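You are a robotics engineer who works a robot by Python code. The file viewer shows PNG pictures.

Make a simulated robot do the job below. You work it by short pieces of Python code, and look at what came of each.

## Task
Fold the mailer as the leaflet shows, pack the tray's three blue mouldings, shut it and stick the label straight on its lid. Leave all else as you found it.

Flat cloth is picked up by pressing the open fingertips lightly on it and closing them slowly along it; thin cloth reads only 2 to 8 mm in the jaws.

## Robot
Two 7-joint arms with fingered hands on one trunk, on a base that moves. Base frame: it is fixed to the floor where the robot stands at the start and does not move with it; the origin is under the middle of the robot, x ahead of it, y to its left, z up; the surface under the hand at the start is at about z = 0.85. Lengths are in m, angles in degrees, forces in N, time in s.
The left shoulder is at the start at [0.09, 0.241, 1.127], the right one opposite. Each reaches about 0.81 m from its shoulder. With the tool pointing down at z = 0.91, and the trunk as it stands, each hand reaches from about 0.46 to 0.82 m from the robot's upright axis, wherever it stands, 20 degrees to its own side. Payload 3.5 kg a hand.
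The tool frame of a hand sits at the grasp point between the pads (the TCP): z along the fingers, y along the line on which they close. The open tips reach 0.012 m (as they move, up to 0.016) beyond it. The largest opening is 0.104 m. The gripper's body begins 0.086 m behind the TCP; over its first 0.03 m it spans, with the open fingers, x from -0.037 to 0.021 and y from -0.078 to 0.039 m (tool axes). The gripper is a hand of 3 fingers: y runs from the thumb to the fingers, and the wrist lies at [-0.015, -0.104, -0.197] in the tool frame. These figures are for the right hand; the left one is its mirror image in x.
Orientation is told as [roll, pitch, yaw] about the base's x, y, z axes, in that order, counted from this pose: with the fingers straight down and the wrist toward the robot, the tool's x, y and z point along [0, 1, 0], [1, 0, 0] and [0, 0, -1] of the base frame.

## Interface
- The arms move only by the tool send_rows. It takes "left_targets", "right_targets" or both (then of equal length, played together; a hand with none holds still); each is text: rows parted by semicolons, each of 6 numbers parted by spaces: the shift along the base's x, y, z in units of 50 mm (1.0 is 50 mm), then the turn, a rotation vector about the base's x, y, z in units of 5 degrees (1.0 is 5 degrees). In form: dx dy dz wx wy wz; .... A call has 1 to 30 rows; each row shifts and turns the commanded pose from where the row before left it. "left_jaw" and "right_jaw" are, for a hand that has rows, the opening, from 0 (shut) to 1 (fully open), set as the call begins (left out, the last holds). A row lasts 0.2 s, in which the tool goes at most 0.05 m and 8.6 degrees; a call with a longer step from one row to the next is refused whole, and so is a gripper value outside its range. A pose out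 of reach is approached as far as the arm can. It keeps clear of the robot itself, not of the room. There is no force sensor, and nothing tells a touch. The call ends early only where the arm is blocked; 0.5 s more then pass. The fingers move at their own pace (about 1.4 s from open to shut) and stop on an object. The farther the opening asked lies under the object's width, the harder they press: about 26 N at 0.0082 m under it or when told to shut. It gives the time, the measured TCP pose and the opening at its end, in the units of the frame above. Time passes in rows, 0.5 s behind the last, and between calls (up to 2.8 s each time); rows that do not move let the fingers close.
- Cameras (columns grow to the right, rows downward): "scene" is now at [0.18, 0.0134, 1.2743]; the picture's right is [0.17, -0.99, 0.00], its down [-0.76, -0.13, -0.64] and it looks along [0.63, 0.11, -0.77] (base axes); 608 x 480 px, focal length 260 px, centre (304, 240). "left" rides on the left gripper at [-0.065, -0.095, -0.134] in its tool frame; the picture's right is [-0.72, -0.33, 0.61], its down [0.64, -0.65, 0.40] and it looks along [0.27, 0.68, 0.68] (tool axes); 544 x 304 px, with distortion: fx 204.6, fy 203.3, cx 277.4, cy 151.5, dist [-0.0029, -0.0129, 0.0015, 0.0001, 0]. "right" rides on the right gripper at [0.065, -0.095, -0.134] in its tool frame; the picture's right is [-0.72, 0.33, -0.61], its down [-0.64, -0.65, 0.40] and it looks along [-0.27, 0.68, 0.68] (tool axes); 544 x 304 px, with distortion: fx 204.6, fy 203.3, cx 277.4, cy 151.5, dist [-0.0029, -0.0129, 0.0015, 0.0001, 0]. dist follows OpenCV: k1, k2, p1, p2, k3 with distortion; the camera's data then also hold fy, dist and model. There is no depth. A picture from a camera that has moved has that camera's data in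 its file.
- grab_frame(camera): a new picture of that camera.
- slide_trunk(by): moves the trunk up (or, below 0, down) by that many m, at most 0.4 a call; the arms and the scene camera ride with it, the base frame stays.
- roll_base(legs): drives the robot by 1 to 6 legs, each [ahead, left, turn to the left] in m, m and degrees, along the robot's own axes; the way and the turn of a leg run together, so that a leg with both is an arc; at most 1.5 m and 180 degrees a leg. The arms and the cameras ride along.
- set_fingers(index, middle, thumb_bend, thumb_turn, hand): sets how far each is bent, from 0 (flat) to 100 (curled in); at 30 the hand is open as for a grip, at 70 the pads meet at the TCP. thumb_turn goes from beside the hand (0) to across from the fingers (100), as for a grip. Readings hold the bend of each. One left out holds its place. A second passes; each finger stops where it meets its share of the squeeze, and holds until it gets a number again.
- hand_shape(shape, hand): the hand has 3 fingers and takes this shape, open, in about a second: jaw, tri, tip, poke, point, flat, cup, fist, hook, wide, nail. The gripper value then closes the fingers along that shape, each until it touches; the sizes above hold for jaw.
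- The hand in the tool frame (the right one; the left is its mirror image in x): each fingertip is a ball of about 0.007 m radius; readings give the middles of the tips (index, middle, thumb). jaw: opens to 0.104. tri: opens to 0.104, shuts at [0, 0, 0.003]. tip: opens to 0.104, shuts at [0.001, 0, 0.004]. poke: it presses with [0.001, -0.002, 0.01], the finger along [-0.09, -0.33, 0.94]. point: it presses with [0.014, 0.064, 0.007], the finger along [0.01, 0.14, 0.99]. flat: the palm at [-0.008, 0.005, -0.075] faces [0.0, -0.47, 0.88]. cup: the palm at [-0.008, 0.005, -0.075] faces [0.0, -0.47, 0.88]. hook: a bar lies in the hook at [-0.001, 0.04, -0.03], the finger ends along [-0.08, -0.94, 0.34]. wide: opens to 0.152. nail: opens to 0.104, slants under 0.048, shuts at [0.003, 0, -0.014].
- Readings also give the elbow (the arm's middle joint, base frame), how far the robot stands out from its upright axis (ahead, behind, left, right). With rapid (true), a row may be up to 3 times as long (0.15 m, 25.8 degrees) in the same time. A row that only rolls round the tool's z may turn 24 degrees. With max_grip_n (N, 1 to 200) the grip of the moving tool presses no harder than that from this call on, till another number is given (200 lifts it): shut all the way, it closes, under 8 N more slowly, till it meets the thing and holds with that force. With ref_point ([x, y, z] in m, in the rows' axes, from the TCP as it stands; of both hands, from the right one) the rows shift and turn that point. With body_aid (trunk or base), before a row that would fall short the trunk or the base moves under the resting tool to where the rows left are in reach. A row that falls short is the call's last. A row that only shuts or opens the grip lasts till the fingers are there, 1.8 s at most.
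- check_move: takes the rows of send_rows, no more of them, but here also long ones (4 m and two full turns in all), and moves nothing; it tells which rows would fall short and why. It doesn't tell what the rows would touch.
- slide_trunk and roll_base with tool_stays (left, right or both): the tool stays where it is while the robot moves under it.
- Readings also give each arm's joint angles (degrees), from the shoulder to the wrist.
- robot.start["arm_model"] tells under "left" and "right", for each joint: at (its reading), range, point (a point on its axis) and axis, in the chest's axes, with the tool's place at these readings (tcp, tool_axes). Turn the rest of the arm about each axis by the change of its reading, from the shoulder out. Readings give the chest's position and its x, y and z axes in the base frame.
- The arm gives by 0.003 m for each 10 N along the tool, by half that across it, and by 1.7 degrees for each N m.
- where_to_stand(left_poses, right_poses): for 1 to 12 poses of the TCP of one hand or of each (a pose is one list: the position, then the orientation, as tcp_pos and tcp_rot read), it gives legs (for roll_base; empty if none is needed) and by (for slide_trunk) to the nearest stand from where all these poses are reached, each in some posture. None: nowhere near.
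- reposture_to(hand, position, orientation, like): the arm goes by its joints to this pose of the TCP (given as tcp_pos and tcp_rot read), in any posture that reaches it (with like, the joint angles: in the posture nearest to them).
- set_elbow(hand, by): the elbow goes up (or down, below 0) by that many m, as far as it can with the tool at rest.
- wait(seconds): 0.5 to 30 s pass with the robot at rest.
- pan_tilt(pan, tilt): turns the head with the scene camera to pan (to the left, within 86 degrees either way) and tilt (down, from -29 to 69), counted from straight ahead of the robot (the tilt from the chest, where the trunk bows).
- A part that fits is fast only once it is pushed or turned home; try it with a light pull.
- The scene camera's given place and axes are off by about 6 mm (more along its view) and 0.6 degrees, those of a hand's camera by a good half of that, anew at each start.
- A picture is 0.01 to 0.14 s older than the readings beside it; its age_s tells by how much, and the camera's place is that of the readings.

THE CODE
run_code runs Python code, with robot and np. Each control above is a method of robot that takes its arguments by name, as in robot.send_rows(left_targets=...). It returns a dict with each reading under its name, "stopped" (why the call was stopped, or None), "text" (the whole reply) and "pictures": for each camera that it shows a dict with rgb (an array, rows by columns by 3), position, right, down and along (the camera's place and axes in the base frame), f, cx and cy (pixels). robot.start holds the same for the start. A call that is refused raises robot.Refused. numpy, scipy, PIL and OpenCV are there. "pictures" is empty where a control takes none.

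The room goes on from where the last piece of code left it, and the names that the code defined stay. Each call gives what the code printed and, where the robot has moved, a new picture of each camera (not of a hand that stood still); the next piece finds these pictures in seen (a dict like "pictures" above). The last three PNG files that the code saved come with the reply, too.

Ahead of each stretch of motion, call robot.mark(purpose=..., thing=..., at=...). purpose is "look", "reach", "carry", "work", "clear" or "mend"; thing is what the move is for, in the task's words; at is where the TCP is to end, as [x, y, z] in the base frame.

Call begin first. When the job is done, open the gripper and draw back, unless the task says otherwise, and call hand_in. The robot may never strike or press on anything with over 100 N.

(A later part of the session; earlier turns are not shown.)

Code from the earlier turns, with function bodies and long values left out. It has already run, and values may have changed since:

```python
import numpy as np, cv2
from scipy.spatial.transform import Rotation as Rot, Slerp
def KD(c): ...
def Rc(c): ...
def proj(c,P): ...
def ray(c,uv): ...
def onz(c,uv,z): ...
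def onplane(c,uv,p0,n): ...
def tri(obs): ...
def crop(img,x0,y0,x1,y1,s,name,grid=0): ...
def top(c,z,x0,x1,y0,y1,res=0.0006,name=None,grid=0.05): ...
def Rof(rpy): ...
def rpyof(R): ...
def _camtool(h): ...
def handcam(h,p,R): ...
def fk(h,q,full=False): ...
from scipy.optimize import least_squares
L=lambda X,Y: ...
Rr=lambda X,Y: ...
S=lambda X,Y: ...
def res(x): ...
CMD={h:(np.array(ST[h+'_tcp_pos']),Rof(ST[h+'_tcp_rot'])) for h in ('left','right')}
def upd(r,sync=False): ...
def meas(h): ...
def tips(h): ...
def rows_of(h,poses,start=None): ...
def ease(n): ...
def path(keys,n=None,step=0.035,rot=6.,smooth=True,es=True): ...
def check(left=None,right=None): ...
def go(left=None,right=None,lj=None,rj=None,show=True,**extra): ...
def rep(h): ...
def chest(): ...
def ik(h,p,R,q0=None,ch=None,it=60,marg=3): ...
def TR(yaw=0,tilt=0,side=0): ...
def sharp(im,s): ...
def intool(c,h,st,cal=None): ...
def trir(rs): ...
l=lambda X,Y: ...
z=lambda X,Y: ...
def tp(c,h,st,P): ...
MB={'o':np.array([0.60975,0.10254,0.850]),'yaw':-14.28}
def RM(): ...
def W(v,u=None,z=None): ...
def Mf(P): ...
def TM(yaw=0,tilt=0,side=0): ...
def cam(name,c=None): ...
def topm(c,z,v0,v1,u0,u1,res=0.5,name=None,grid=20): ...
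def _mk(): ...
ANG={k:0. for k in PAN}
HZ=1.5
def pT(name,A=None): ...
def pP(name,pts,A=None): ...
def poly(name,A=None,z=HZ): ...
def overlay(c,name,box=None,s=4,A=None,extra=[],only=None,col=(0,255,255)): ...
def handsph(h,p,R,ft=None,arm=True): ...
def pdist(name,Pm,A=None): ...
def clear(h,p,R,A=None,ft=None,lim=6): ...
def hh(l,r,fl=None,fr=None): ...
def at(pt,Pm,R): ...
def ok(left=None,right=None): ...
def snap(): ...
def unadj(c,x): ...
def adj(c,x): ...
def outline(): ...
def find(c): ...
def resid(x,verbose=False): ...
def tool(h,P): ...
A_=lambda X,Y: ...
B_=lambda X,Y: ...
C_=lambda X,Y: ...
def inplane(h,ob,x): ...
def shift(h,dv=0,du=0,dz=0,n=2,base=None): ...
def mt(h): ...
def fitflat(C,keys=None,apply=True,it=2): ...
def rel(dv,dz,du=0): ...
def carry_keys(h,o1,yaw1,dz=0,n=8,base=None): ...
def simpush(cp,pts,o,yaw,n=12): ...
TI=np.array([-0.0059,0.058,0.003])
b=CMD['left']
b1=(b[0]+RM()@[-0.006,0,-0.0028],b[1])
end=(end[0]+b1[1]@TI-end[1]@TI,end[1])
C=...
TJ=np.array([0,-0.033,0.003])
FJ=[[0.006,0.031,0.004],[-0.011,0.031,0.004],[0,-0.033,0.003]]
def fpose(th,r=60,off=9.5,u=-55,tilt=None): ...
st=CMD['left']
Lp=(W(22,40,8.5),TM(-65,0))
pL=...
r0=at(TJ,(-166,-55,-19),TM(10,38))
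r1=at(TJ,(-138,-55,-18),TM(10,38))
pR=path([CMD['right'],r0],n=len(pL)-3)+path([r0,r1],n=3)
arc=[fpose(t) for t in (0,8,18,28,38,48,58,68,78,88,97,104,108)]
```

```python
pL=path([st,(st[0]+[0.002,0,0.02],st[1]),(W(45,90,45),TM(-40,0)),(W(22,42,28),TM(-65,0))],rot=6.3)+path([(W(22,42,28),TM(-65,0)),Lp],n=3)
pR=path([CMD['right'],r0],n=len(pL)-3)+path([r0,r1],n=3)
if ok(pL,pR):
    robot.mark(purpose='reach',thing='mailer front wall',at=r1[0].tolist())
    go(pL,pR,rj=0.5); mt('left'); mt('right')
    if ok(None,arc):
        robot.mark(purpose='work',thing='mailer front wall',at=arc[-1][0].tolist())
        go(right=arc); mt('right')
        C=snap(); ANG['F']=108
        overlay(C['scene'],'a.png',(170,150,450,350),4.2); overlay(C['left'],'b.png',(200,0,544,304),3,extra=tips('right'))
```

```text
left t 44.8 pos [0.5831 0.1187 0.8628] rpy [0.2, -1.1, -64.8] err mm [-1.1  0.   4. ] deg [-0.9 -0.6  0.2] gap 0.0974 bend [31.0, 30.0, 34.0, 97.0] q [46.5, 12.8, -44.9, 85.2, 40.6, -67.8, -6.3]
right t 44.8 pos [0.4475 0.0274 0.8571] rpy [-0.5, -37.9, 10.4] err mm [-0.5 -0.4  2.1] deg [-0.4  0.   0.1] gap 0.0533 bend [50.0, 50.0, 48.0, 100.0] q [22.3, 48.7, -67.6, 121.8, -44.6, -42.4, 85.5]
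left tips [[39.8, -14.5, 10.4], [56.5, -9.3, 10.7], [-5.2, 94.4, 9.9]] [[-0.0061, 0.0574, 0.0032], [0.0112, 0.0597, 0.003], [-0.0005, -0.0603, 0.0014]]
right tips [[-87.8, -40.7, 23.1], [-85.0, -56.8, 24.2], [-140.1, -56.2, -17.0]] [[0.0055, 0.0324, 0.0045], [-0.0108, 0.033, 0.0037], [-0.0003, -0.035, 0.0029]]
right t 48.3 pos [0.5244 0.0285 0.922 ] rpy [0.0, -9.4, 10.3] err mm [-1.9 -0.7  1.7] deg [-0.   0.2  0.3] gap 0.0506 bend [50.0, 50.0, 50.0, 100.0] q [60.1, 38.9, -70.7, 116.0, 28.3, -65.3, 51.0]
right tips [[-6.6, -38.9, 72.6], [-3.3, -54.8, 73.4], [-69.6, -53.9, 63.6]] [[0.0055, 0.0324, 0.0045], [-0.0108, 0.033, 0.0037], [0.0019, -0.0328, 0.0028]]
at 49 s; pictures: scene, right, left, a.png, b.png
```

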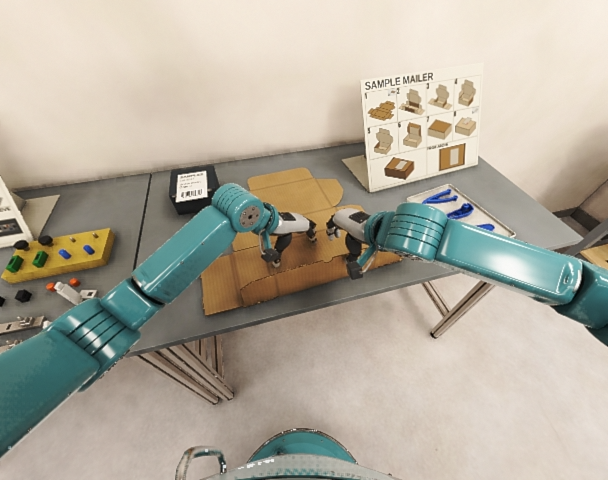

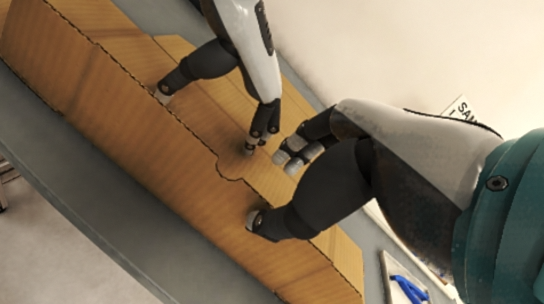

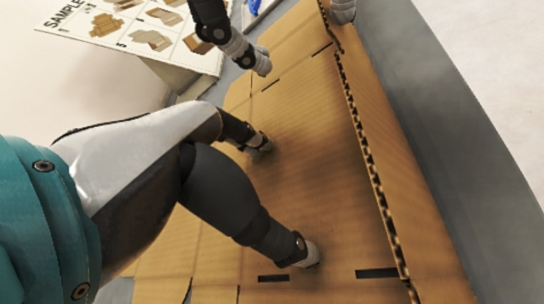

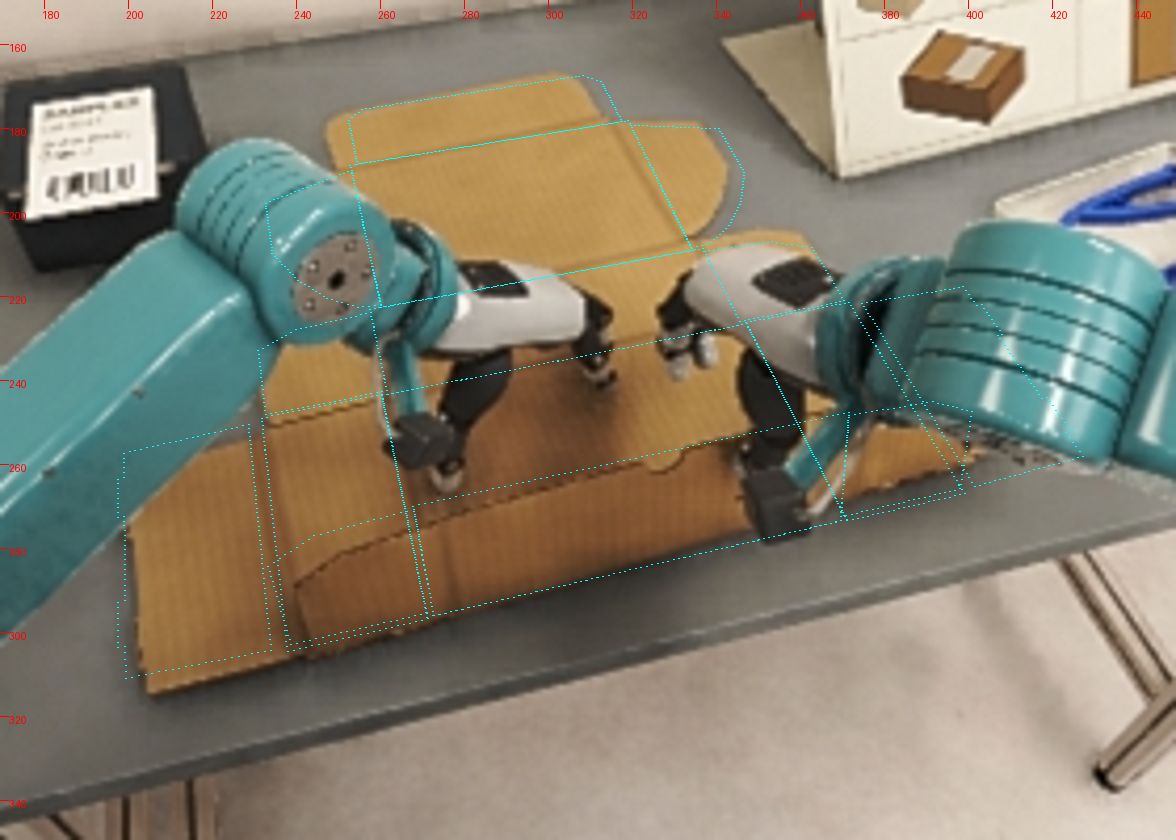

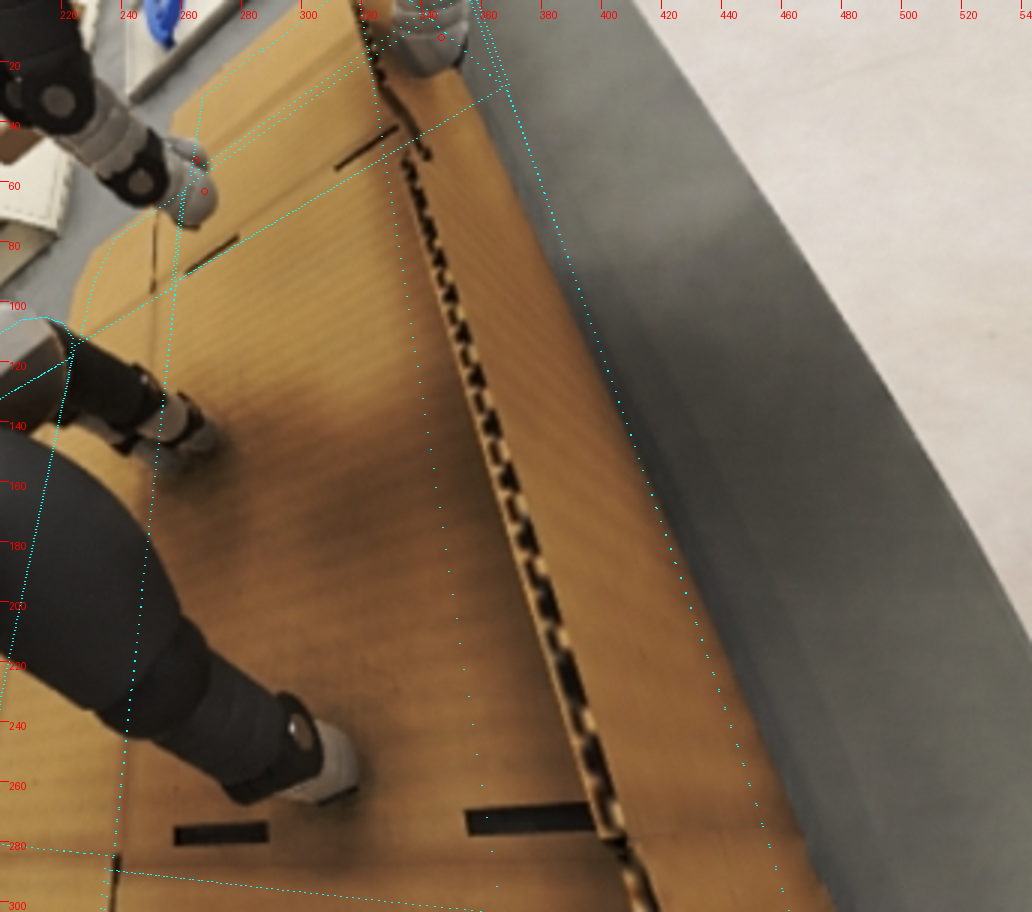

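```python
fitflat(C,keys=[1,2,3,7,8,11,12,13],it=3); print(MB)
overlay(C['left'],'c.png',(200,0,544,304),3,extra=tips('right'))
Cbent=C
back=path([CMD['right'],fpose(72,r=60,tilt=12)],n=4)
robot.mark(purpose='work',thing='mailer front wall',at=back[-1][0].tolist())
go(right=back); mt('right')
C=snap(); ANG['F']=90
overlay(C['right'],'a.png',(0,0,380,304),3); overlay(C['left'],'b.png',(200,0,544,304),3,extra=tips('right'))
```

```text
shift (v,u) mm [-3.6 -3. ] yaw 0.64 n 13 med 0.26
shift (v,u) mm [ 1.1 -2.3] yaw 0.68 n 15 med 0.24
shift (v,u) mm [ 1.2 -0.6] yaw 0.94 n 16 med 0.22
{'o': array([0.5609, 0.0728, 0.8503]), 'yaw': np.float64(2.294811027232853)}
right t 51.4 pos [0.4886 0.0206 0.9167] rpy [-0.2, -11.9, 12.5] err mm [-0.9  0.2  1. ] deg [-0.2  0.1  0.2] gap 0.0507 bend [50.0, 50.0, 51.0, 100.0] q [55.2, 45.8, -70.5, 124.4, 23.4, -62.3, 52.4]
right tips [[-43.2, -38.1, 68.7], [-39.9, -54.1, 69.6], [-105.4, -56.0, 56.4]] [[0.0055, 0.0324, 0.0045], [-0.0108, 0.033, 0.0037], [-0.0011, -0.0332, 0.0032]]
at 52 s; pictures: scene, right, c.png, a.png, b.png
```

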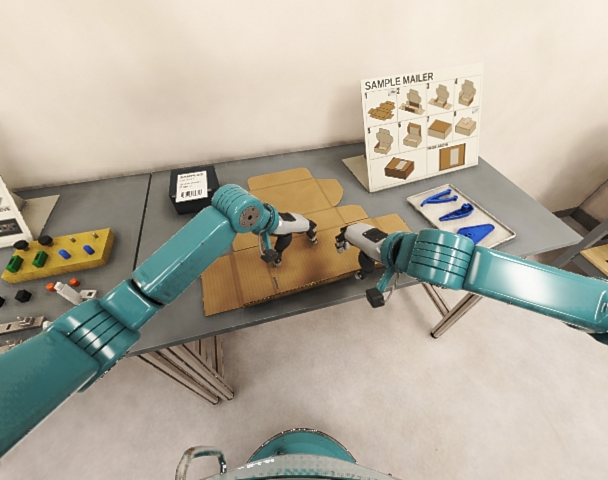

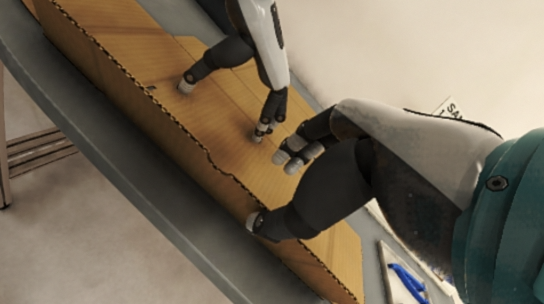

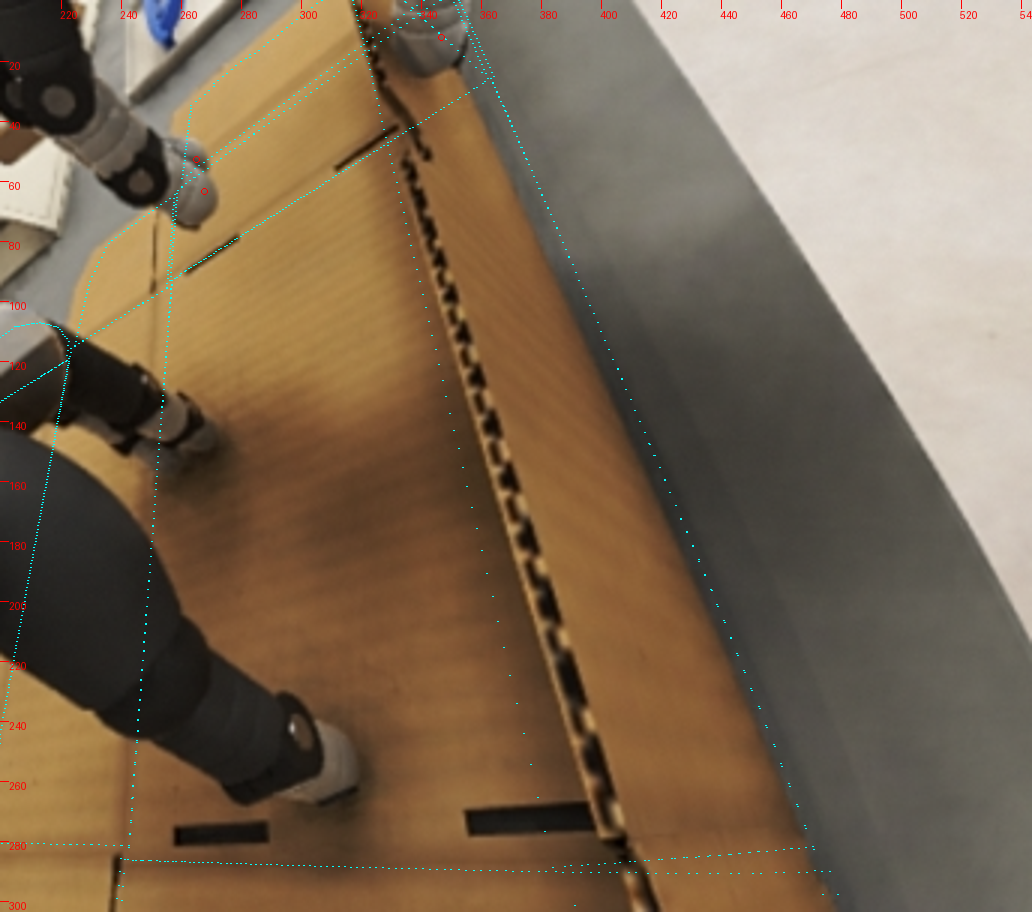

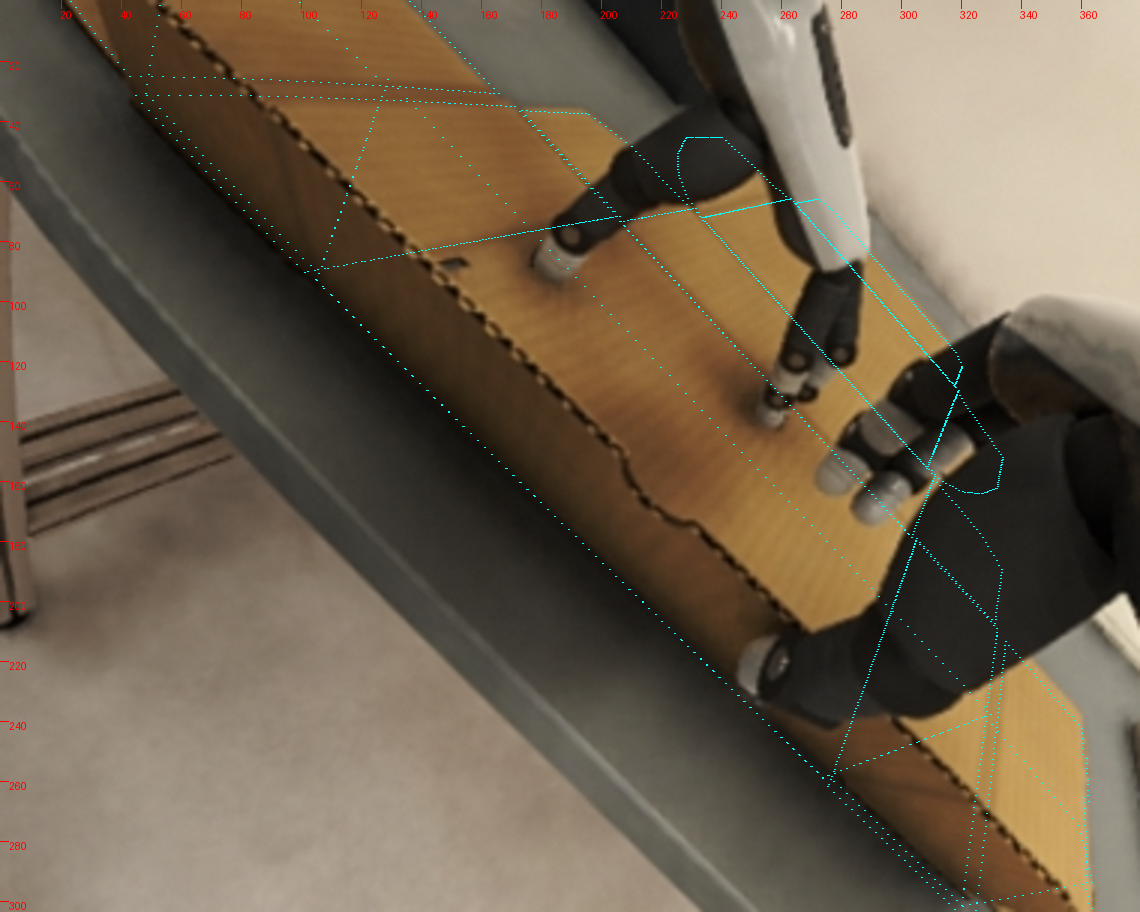

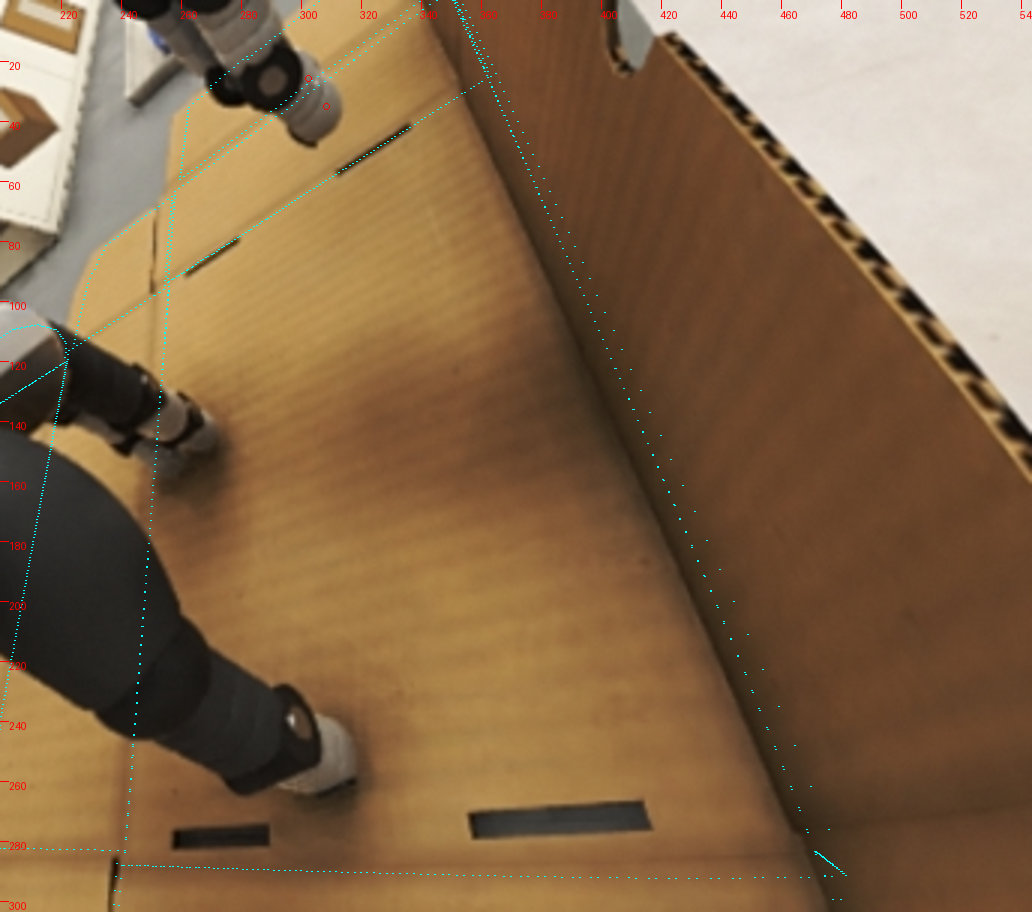

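```python
def fit(obs,free,pose=True,apply=True):
    """obs: (cam,panel,pt or (a,b),uv); pts flat (v,u[,z])"""
    o0=MB['o'].copy(); y0=MB['yaw']
    f3=lambda p:list(p)+[HZ]*(3-len(p))
    def rs(x):
        A=dict(ANG); A.update(dict(zip(free,x[3:])))
        o=o0+np.r_[x[:2],0]/1000; Rm=Rot.from_euler('z',y0+x[2],degrees=True).as_matrix(); r=[]
        for c,pn,pt,uv in obs:
            if np.ndim(pt)==1: r+=list(proj(c,o+Rm@pP(pn,[f3(pt)],A)[0]/1000)-uv)
            else:
                a,b=[o+Rm@q/1000-c['position'] for q in pP(pn,[f3(p) for p in pt],A)]
                nn=np.cross(a,b); nn/=np.linalg.norm(nn); r.append(c['f']*(nn@ray(c,uv)))
        r+=list(x[:3]*(0.01 if pose else 100)); r+=[0.002*(x[3+i]-ANG[k]) for i,k in enumerate(free)]
        return np.array(r)
    s=least_squares(rs,np.r_[0,0,0,[ANG[k] for k in free]],loss='soft_l1')
    print('shift',np.round(np.r_[s.x[:2],0]@RM(),1)[:2],'dyaw',round(s.x[2],2),dict(zip(free,np.round(s.x[3:],1))),'res',np.round(s.fun[:-3-len(free)],1))
    if apply:
        MB['o']=o0+np.r_[s.x[:2],0]/1000; MB['yaw']=y0+s.x[2]; ANG.update(dict(zip(free,s.x[3:])))
def pk(c,x0,y0,s): return lambda pn,pt,X,Y:(c,pn,pt,(x0+X/s-.5,y0+Y/s-.5))
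FT=((-150,-100),(-150,100))
l=pk(C['left'],200,0,3); r_=pk(C['right'],0,0,3)
ANG['F']=72
fit([l('base',(-40.7,112,3),560,820),l('base',(40.7,112,3),221,838),l('base',(40.7,-112,3),212,255),l('base',(-40.7,-112,3),374,149),r_('base',(40.7,112,3),452,265),
 l('F',FT,700,65),l('F',FT,1020,440),r_('F',FT,200,40),r_('F',FT,560,395),r_('F',FT,1000,820)],['F'])
print(MB); mt('right')
Asave=dict(ANG); Msave=dict(MB)
l=pk(Cbent['left'],200,0,3); ANG['F']=105
fit([l('base',(40.7,112,3),221,834),l('base',(-25,112,3),467,824),l('base',(40.7,-112,3),212,255),l('base',(-40.7,-112,3),366,148),l('F',FT,415,180),l('F',FT,595,790)],['F'],apply=False)
ANG.update(Asave)
print(pdist('F',Mf(tips('right'))))
overlay(C['right'],'a.png',(0,0,380,304),3); overlay(C['scene'],'b.png',(170,150,450,350),4.2)
```

```text
shift [ 3.8 -1.8] dyaw 1.78 {'F': np.float64(67.5)} res [ -0.4  -0.1  -0.1  -0.1   0.3   0.9   0.5   0.3  42.6 -10.5   1.2   2.6  -1.5  -1.7  -0.9]
{'o': array([0.5647, 0.0711, 0.8503]), 'yaw': np.float64(4.071272926342786)}
right tips [[-48.0, -34.8, 68.7], [-45.2, -50.9, 69.6], [-110.8, -50.8, 56.4]] [[0.0055, 0.0324, 0.0045], [-0.0108, 0.033, 0.0037], [-0.0011, -0.0332, 0.0032]]
shift [1.7 0.3] dyaw -0.26 {'F': np.float64(101.0)} res [-1.3 -0.2  0.3 -0.4  0.6  0.9  3.3  1.4 -0.6  0.3]
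[50.9461 53.8964  8.7619]
at 52 s; pictures: a.png, b.png
```

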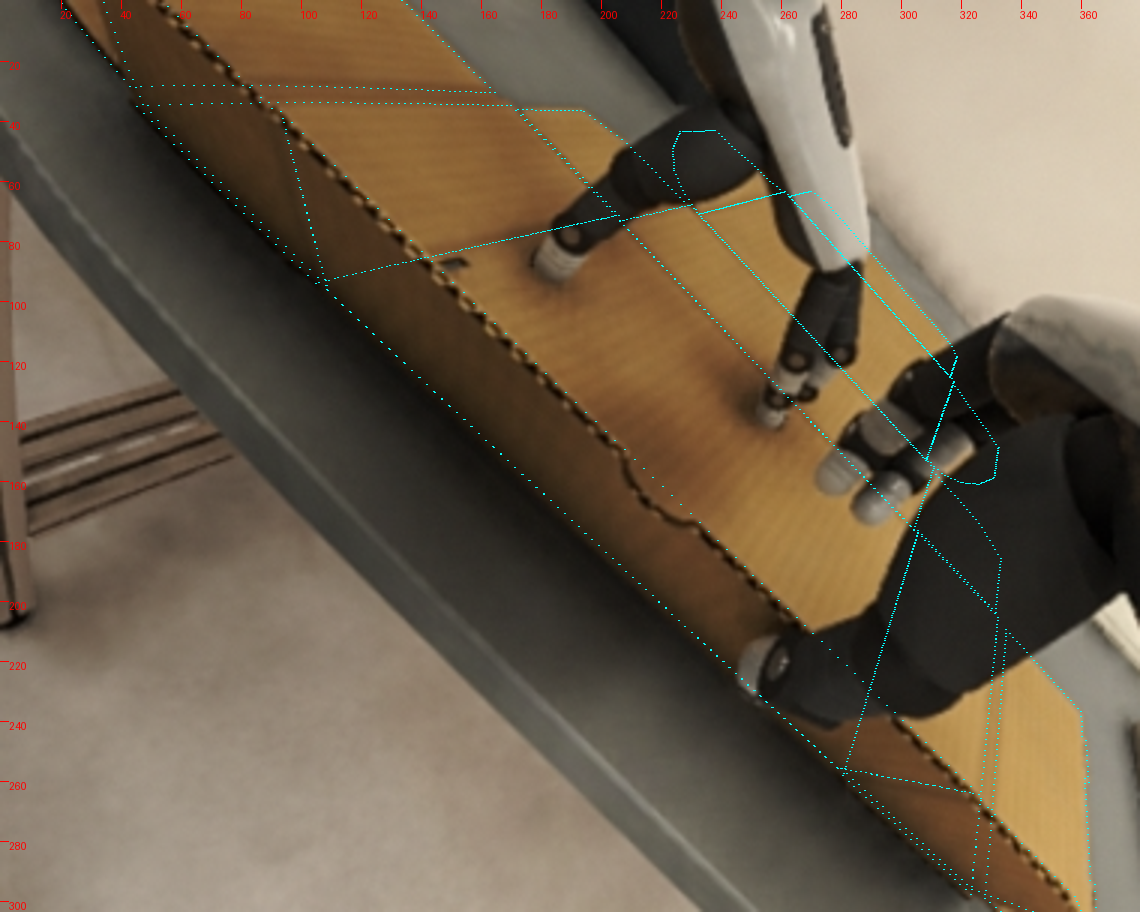

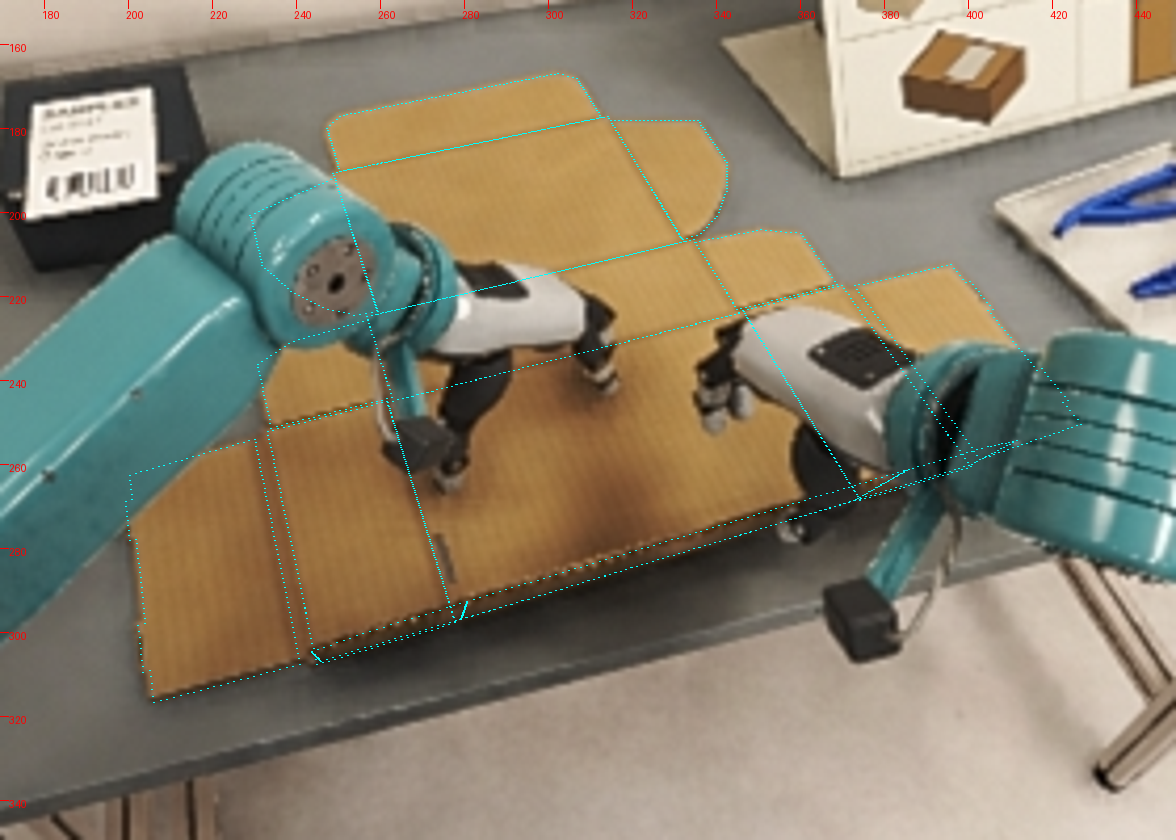

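```python
back=path([CMD['right'],fpose(48,r=60,tilt=16)],n=3)
robot.mark(purpose='work',thing='mailer front wall',at=back[-1][0].tolist())
go(right=back); mt('right')
C=snap()
overlay(C['right'],'a.png',(0,0,380,304),3); overlay(C['left'],'b.png',(200,0,544,304),3,extra=tips('right'))
```

```text
right t 53.8 pos [0.4738 0.0134 0.9026] rpy [-0.1, -15.5, 14.5] err mm [-0.9 -1.6  0.6] deg [-0.2  0.5  0.4] gap 0.0512 bend [50.0, 50.0, 51.0, 100.0] q [49.9, 50.1, -70.7, 126.5, 16.3, -55.1, 53.8]
right tips [[-63.9, -39.9, 56.6], [-60.6, -55.8, 57.6], [-127.1, -57.2, 40.5]] [[0.0055, 0.0324, 0.0045], [-0.0108, 0.033, 0.0037], [-0.0001, -0.0348, 0.0026]]
at 55 s; pictures: scene, right, a.png, b.png
```

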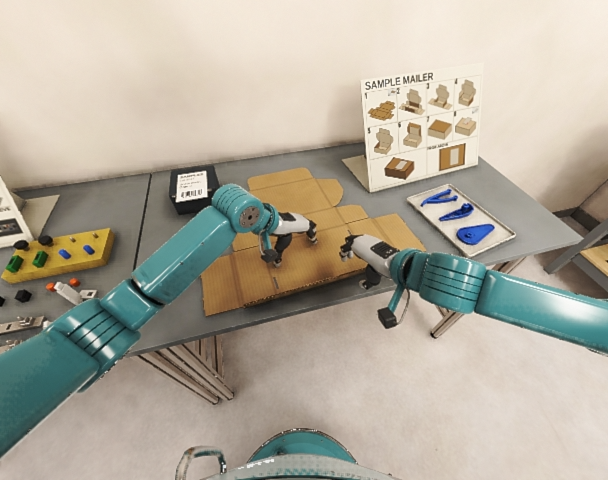

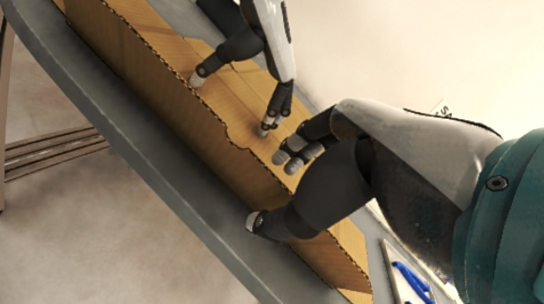

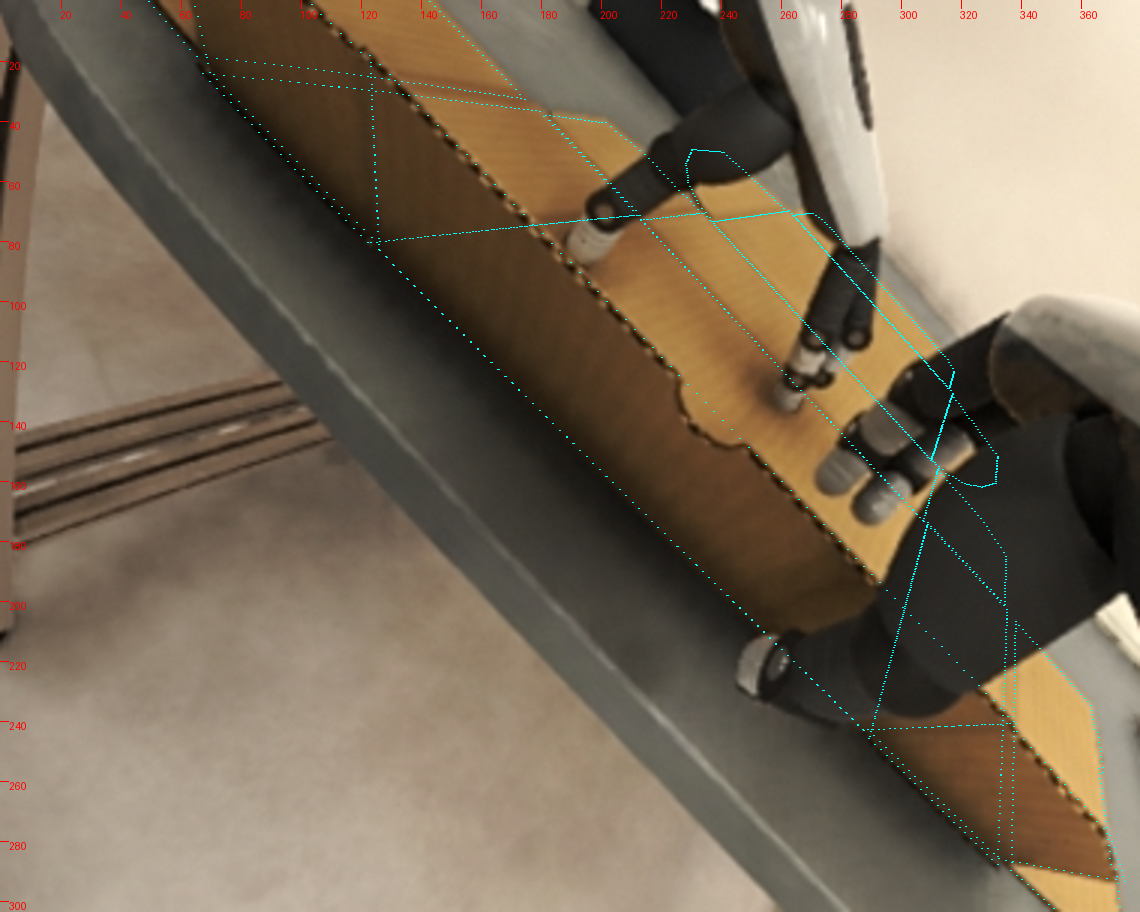

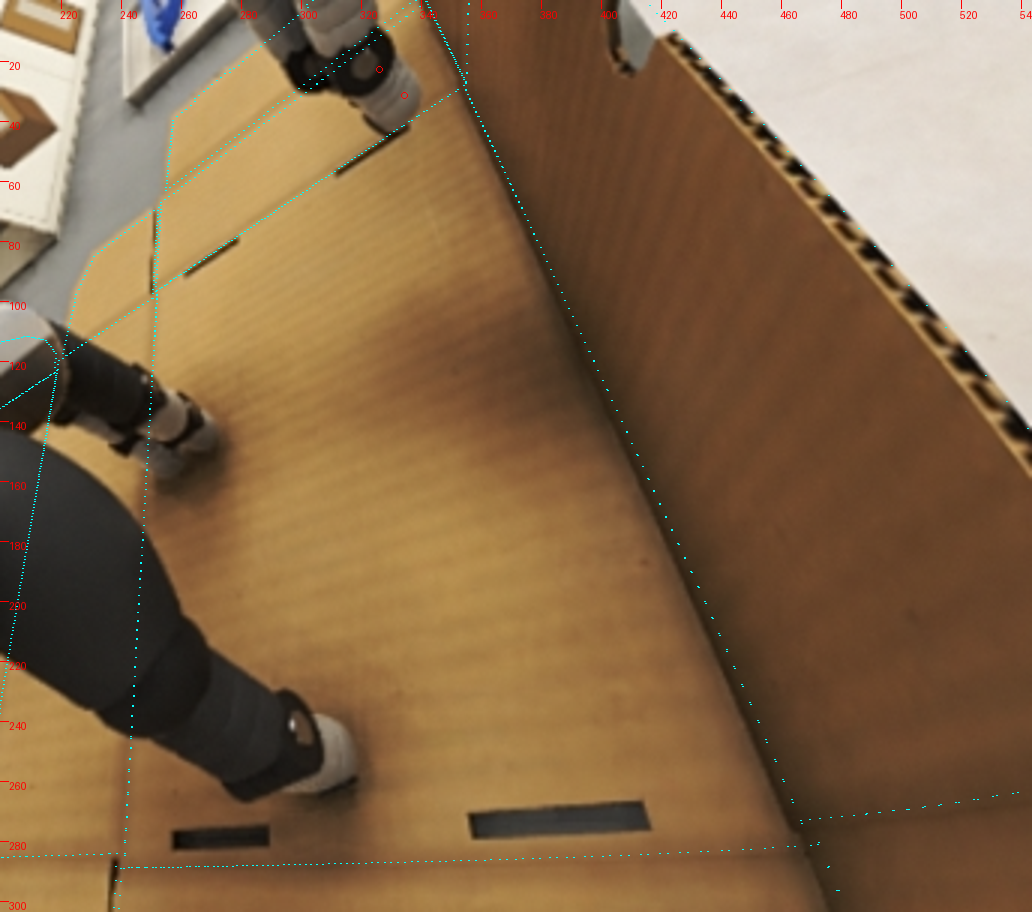

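```python
TJ3=np.array([0,-0.023,0.003]); FJ3=[[0.006,0.022,0.004],[-0.011,0.022,0.004],[0,-0.023,0.003]]
def fpose2(th,r=60,off=9.5,u=-52,tl=20,yaw=8,T=TJ3):
    t=np.radians(th); v=-77-r*np.cos(t)-off*np.sin(t); z=1.5+r*np.sin(t)-off*np.cos(t)
    return at(T,(v,u,z),TM(yaw,tl))
for th in (70,90,110,130):
    A=dict(ANG,F=th); P=fpose2(th); print(th,clear('right',*P,A,FJ3,lim=8),hh(meas('left'),P,None,FJ3),clear('left',*meas('left'),A,lim=20))
seq=[fpose2(t) for t in (60,72,85,98,110,120,127,130,130,120,105,90,78)]
if ok(None,seq):
    robot.mark(purpose='work',thing='mailer front wall',at=seq[7][0].tolist())
    go(shift('left',dz=-3,n=1),seq[:9],rj=0.3); mt('right'); mt('left')
    Cbent=snap()
    go(right=seq[9:]); C=snap()
    overlay(Cbent['left'],'c.png',(200,0,544,304),3,A=dict(ANG,F=128))
    overlay(C['right'],'a.png',(0,0,380,304),3,A=dict(ANG,F=90)); overlay(C['left'],'b.png',(200,0,544,304),3,A=dict(ANG,F=90))
```

```text
70 {'F': ('thumbtip', 0.5)} (80, 'index', 'index') {'base': ('thumbtip', -0.6), 'B': ('middletip', 17.6), 'oL': ('thumbtip', 13.8), 'table': ('thumbtip', 2.4)}
90 {'F': ('thumbtip', 0.5)} (64, 'index', 'index') {'base': ('thumbtip', -0.6), 'B': ('middletip', 17.6), 'oL': ('thumbtip', 13.8), 'table': ('thumbtip', 2.4)}
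110 {'F': ('thumbtip', 0.5)} (49, 'index', 'index') {'base': ('thumbtip', -0.6), 'B': ('middletip', 17.6), 'oL': ('thumbtip', 13.8), 'table': ('thumbtip', 2.4)}
130 {'F': ('thumbtip', 0.5)} (38, 'index', 'index') {'base': ('thumbtip', -0.6), 'F': ('thumb', 19.4), 'B': ('middletip', 17.6), 'oL': ('thumbtip', 13.8), 'table': ('thumbtip', 2.4)}
left t 59.3 pos [0.5855 0.1171 0.8635] rpy [0.0, -1.5, -64.5] err mm [ 1.3 -1.6  7.7] deg [-1.4 -0.6  0.5] gap 0.0931 bend [31.0, 30.0, 38.0, 97.0] q [46.5, 12.7, -44.8, 85.2, 40.3, -67.6, -6.0]
right t 59.3 pos [0.5421 0.0208 0.9187] rpy [0.0, -19.9, 12.2] err mm [-0.8  0.5  4.1] deg [-0.   0.1  0.1] gap 0.0315 bend [58.0, 58.0, 58.0, 100.0] q [54.4, 41.9, -69.6, 115.3, 16.4, -52.5, 53.1]
right tips [[-4.0, -39.2, 72.3], [-3.6, -56.0, 71.2], [-49.6, -52.2, 55.2]] [[0.0062, 0.0232, 0.0043], [-0.0105, 0.0209, 0.0046], [-0.0002, -0.0268, 0.0043]]
left tips [[39.3, -11.4, 11.5], [55.6, -7.1, 11.5], [3.7, 96.6, 11.2]] [[-0.0061, 0.0574, 0.0032], [0.0106, 0.0594, 0.0033], [0.0002, -0.0561, 0.0005]]
right t 61.6 pos [0.4886 0.0177 0.9203] rpy [-0.1, -19.9, 12.2] err mm [-1.4  1.1  1.1] deg [-0.1  0.1  0.1] gap 0.0303 bend [58.0, 58.0, 58.0, 100.0] q [49.8, 48.9, -69.6, 127.2, 11.5, -56.0, 57.4]
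at 63 s; pictures: scene, right, c.png, a.png, b.png
```

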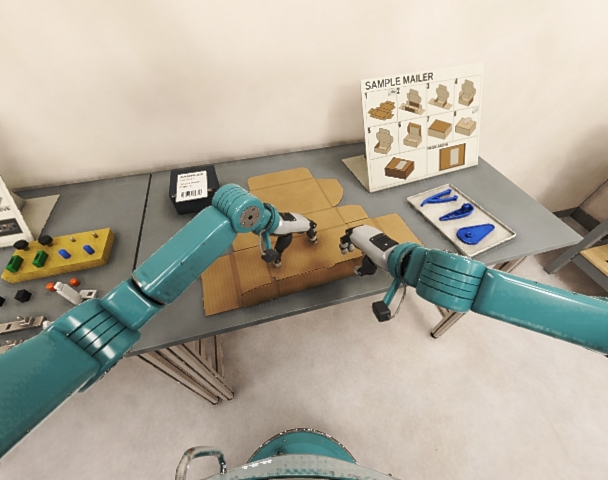

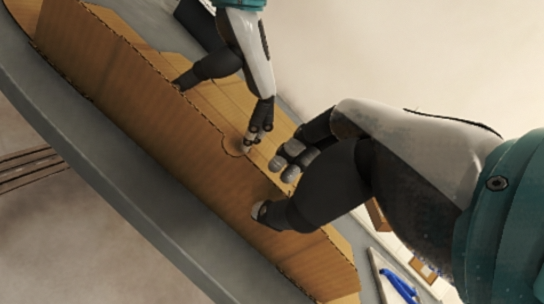

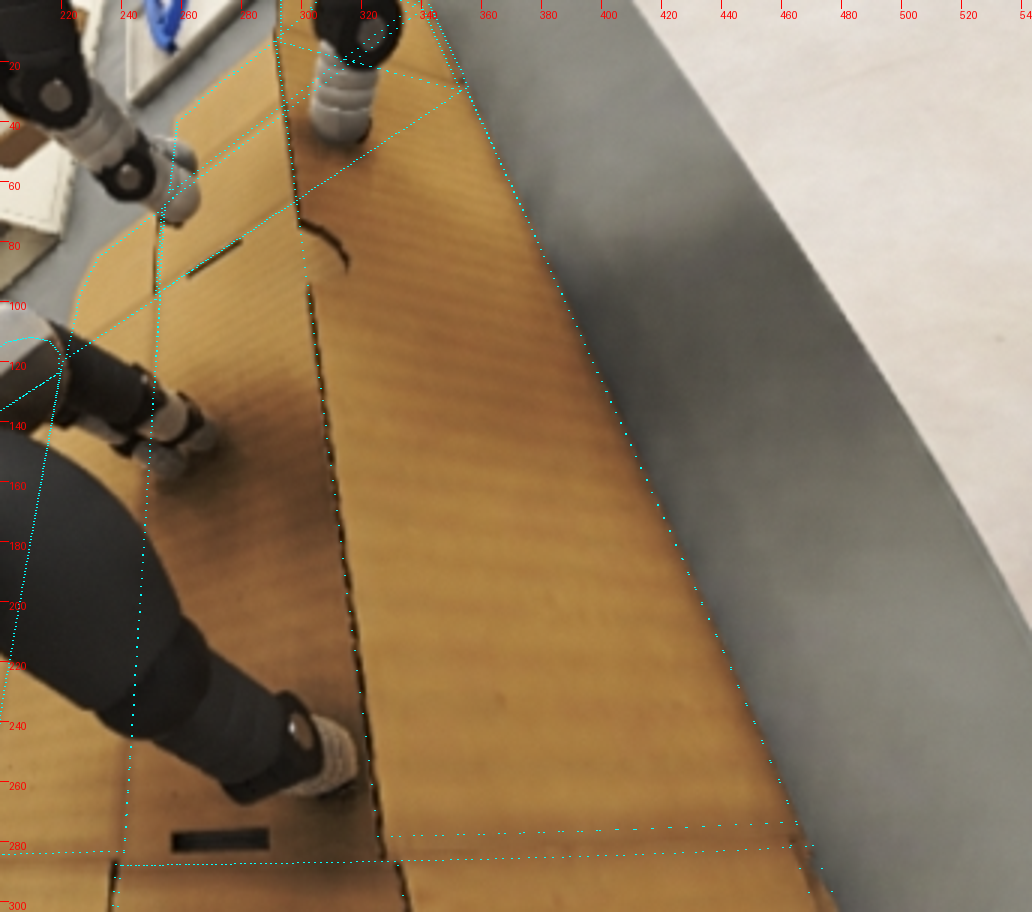

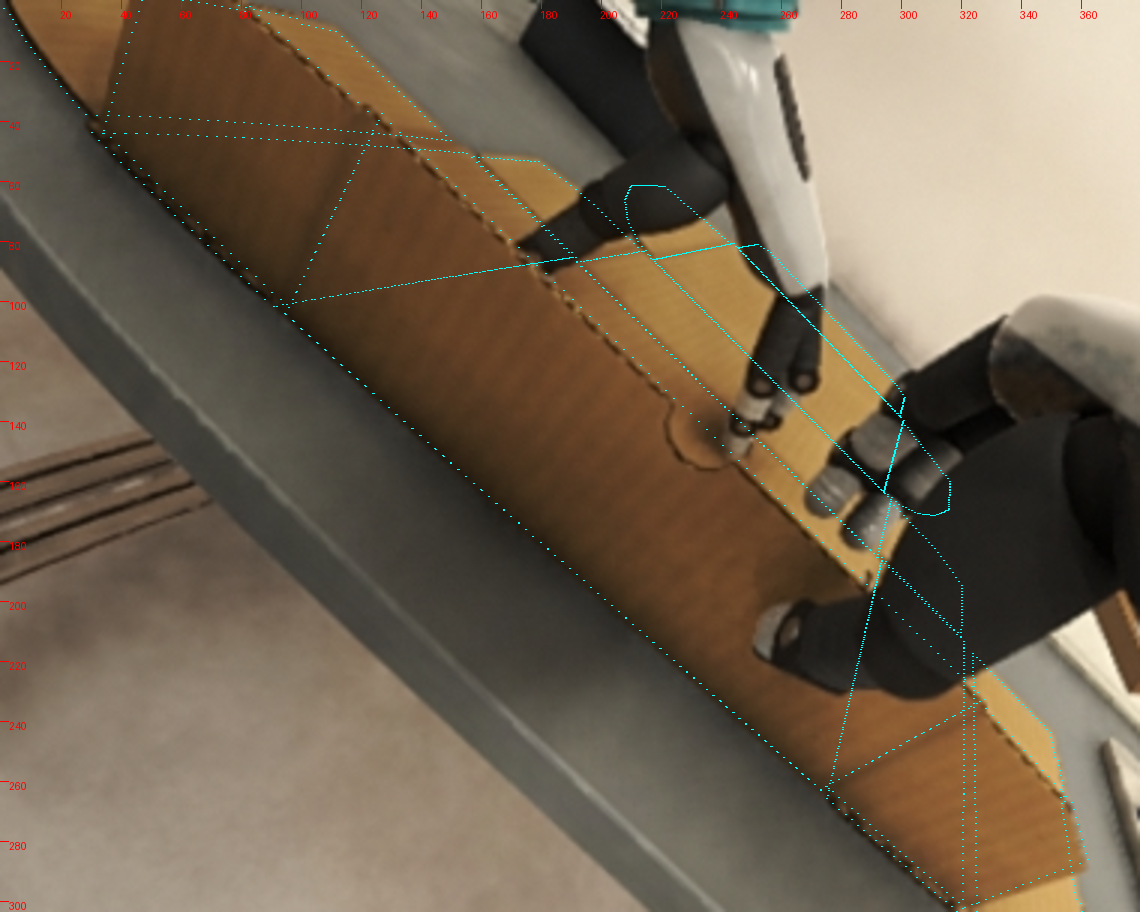

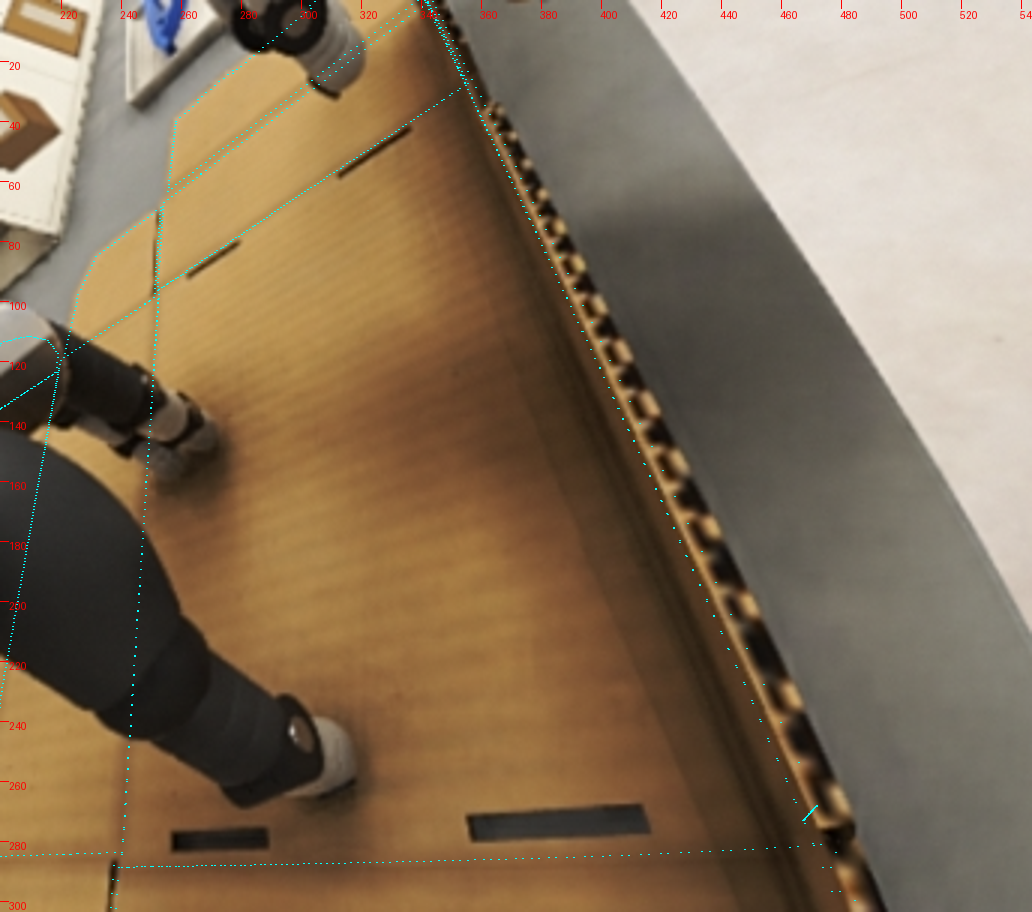

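```python
ANG['F']=88.5
def HS(h,head=0,slope=11,roll=90):
    """flat hand pointing inward across the blank. head>0: tips lean toward the robot; roll 0 palm down, 90 thumb up"""
    s=1 if h=='left' else -1
    hd,sl,ro=np.radians([head,slope,roll])
    f=np.array([-np.sin(hd)*np.cos(sl),-s*np.cos(hd)*np.cos(sl),-np.sin(sl)])
    n0=np.array([0,0,-1.])-f*(-f[2]); n0/=np.linalg.norm(n0)
    n=Rot.from_rotvec(f*ro*(-s)).apply(n0)
    if roll and n[0]>0: n=Rot.from_rotvec(f*ro*s).apply(n0)
    x=np.cross(f,n); ft=np.array([0,0.84,0.545]); ft/=np.linalg.norm(ft); nt=np.cross([1,0,0],ft)
    return RM()@np.c_[x,f,n]@np.c_[[1,0,0],ft,nt].T
Mold=dict(MB); MB=dict(o=np.array([0.497,0.10,0.8503]),yaw=0.)
TF=np.array([-0.014,0.106,-0.02])
for head in (0,6,12):
  for roll in (45,70,90):
    R_=HS('left',head,12,roll); P=at(TF,(153,95,32),R_); P0_=at(TF,(165,215,32),R_); P2=at(TF,(45,90,70),R_)
    print(head,roll,np.round(rpyof(R_)),[(np.round(k[0]),round(k[1],3)) for k in (ik('left',*P0_),ik('left',*P))], round(ik('left',*P2)[1],3), np.round(Mf(ik('left',*P)[3][[3,5]])))
for z in (55,125):
    for yaw,tl in ((0,0),(0,10),(0,-10)):
        k=ik('right',W(-77,90,z),TM(yaw,tl)); print('pinch',z,yaw,tl,np.round(k[0]),round(k[1],3),round(k[2],1))
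for head in (0,-15):
    k=ik('right',*at(TF*[-1,1,1],(-30,-30,10),HS('right',head,22,0))); print('hold',np.round(k[0]),round(k[1],3))
MB=Mold
```

```text
0 45 [-45. -12. -67.] [(array([ 56.,  30., -24.,  22.,  98., -99., -66.]), np.float64(0.021)), (array([ 60.,  18., -28.,  18.,  97., -90., -63.]), np.float64(0.0))] 0.0 [[-55. 369. 213.]
 [198. 361.  92.]]
0 70 [-67.  -0. -59.] [(array([  54.,   30.,  -20.,   22.,   99., -106.,  -43.]), np.float64(0.028)), (array([ 58.,  17., -24.,  16.,  98., -96., -42.]), np.float64(0.004))] 0.0 [[-58. 368. 208.]
 [190. 366.  77.]]
0 90 [-83.  10. -56.] [(array([  52.,   29.,  -16.,   22.,  101., -110.,  -23.]), np.float64(0.029)), (array([  56.,   17.,  -20.,   16.,  100., -100.,  -23.]), np.float64(0.005))] 0.0 [[-63. 369. 201.]
 [182. 369.  65.]]
6 45 [-45. -12. -73.] [(array([  58.,   30.,  -26.,   22.,   95., -103.,  -68.]), np.float64(0.04)), (array([ 65.,  15., -31.,   9.,  97., -94., -69.]), np.float64(0.018))] 0.0 [[-42. 352. 236.]
 [205. 356. 105.]]
6 70 [-67.  -0. -65.] [(array([  56.,   30.,  -21.,   22.,   96., -110.,  -44.]), np.float64(0.047)), (array([  65.,   15.,  -26.,    6.,   96., -101.,  -48.]), np.float64(0.025))] 0.0 [[-43. 352. 234.]
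 [198. 363.  92.]]
6 90 [-83.  10. -62.] [(array([  55.,   30.,  -19.,   22.,  100., -111.,  -24.]), np.float64(0.038)), (array([  64.,   15.,  -22.,    5.,   97., -106.,  -30.]), np.float64(0.026))] 0.0 [[-45. 355. 231.]
 [191. 368.  80.]]
12 45 [-45. -12. -79.] [(array([  60.,   30.,  -28.,   22.,   93., -106.,  -70.]), np.float64(0.058)), (array([ 68.,  14., -32.,   5.,  93., -98., -73.]), np.float64(0.039))] 0.0 [[-36. 343. 250.]
 [211. 350. 119.]]
12 70 [-67.  -0. -71.] [(array([  59.,   30.,  -24.,   22.,   94., -112.,  -46.]), np.float64(0.058)), (array([  67.,   15.,  -28.,    5.,   93., -105.,  -50.]), np.float64(0.045))] 0.0 [[-38. 349. 245.]
 [206. 360. 108.]]
12 90 [-83.  10. -68.] [(array([  63.,   27.,  -26.,    9.,   97., -112.,  -33.]), np.float64(0.043)), (array([  65.,   15.,  -23.,    5.,   94., -109.,  -30.]), np.float64(0.045))] 0.0 [[-41. 354. 239.]
 [200. 367.  96.]]
pinch 55 0 0 [  50.    9.  -76.  121.   11. -105.   69.] 0.0 0.0
pinch 55 0 10 [  45.   10.  -80.  125.   -4. -102.   68.] 0.0 0.0
pinch 55 0 -10 [  54.    7.  -73.  115.   26. -106.   69.] 0.0 0.0
pinch 125 0 0 [  65.    7.  -76.  125.   28. -112.   78.] 0.0 0.0
pinch 125 0 10 [  63.    8.  -82.  130.   14. -112.   79.] 0.0 0.0
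pinch 125 0 -10 [  67.    6.  -72.  118.   39. -112.   76.] 0.0 0.0
hold [  95.   27. -141.   66.    1.   52.   57.] 0.0
hold [  99.   37. -142.   85.    5.   32.   59.] 0.0
at 63 s; pictures: none, as the robot has not moved
```

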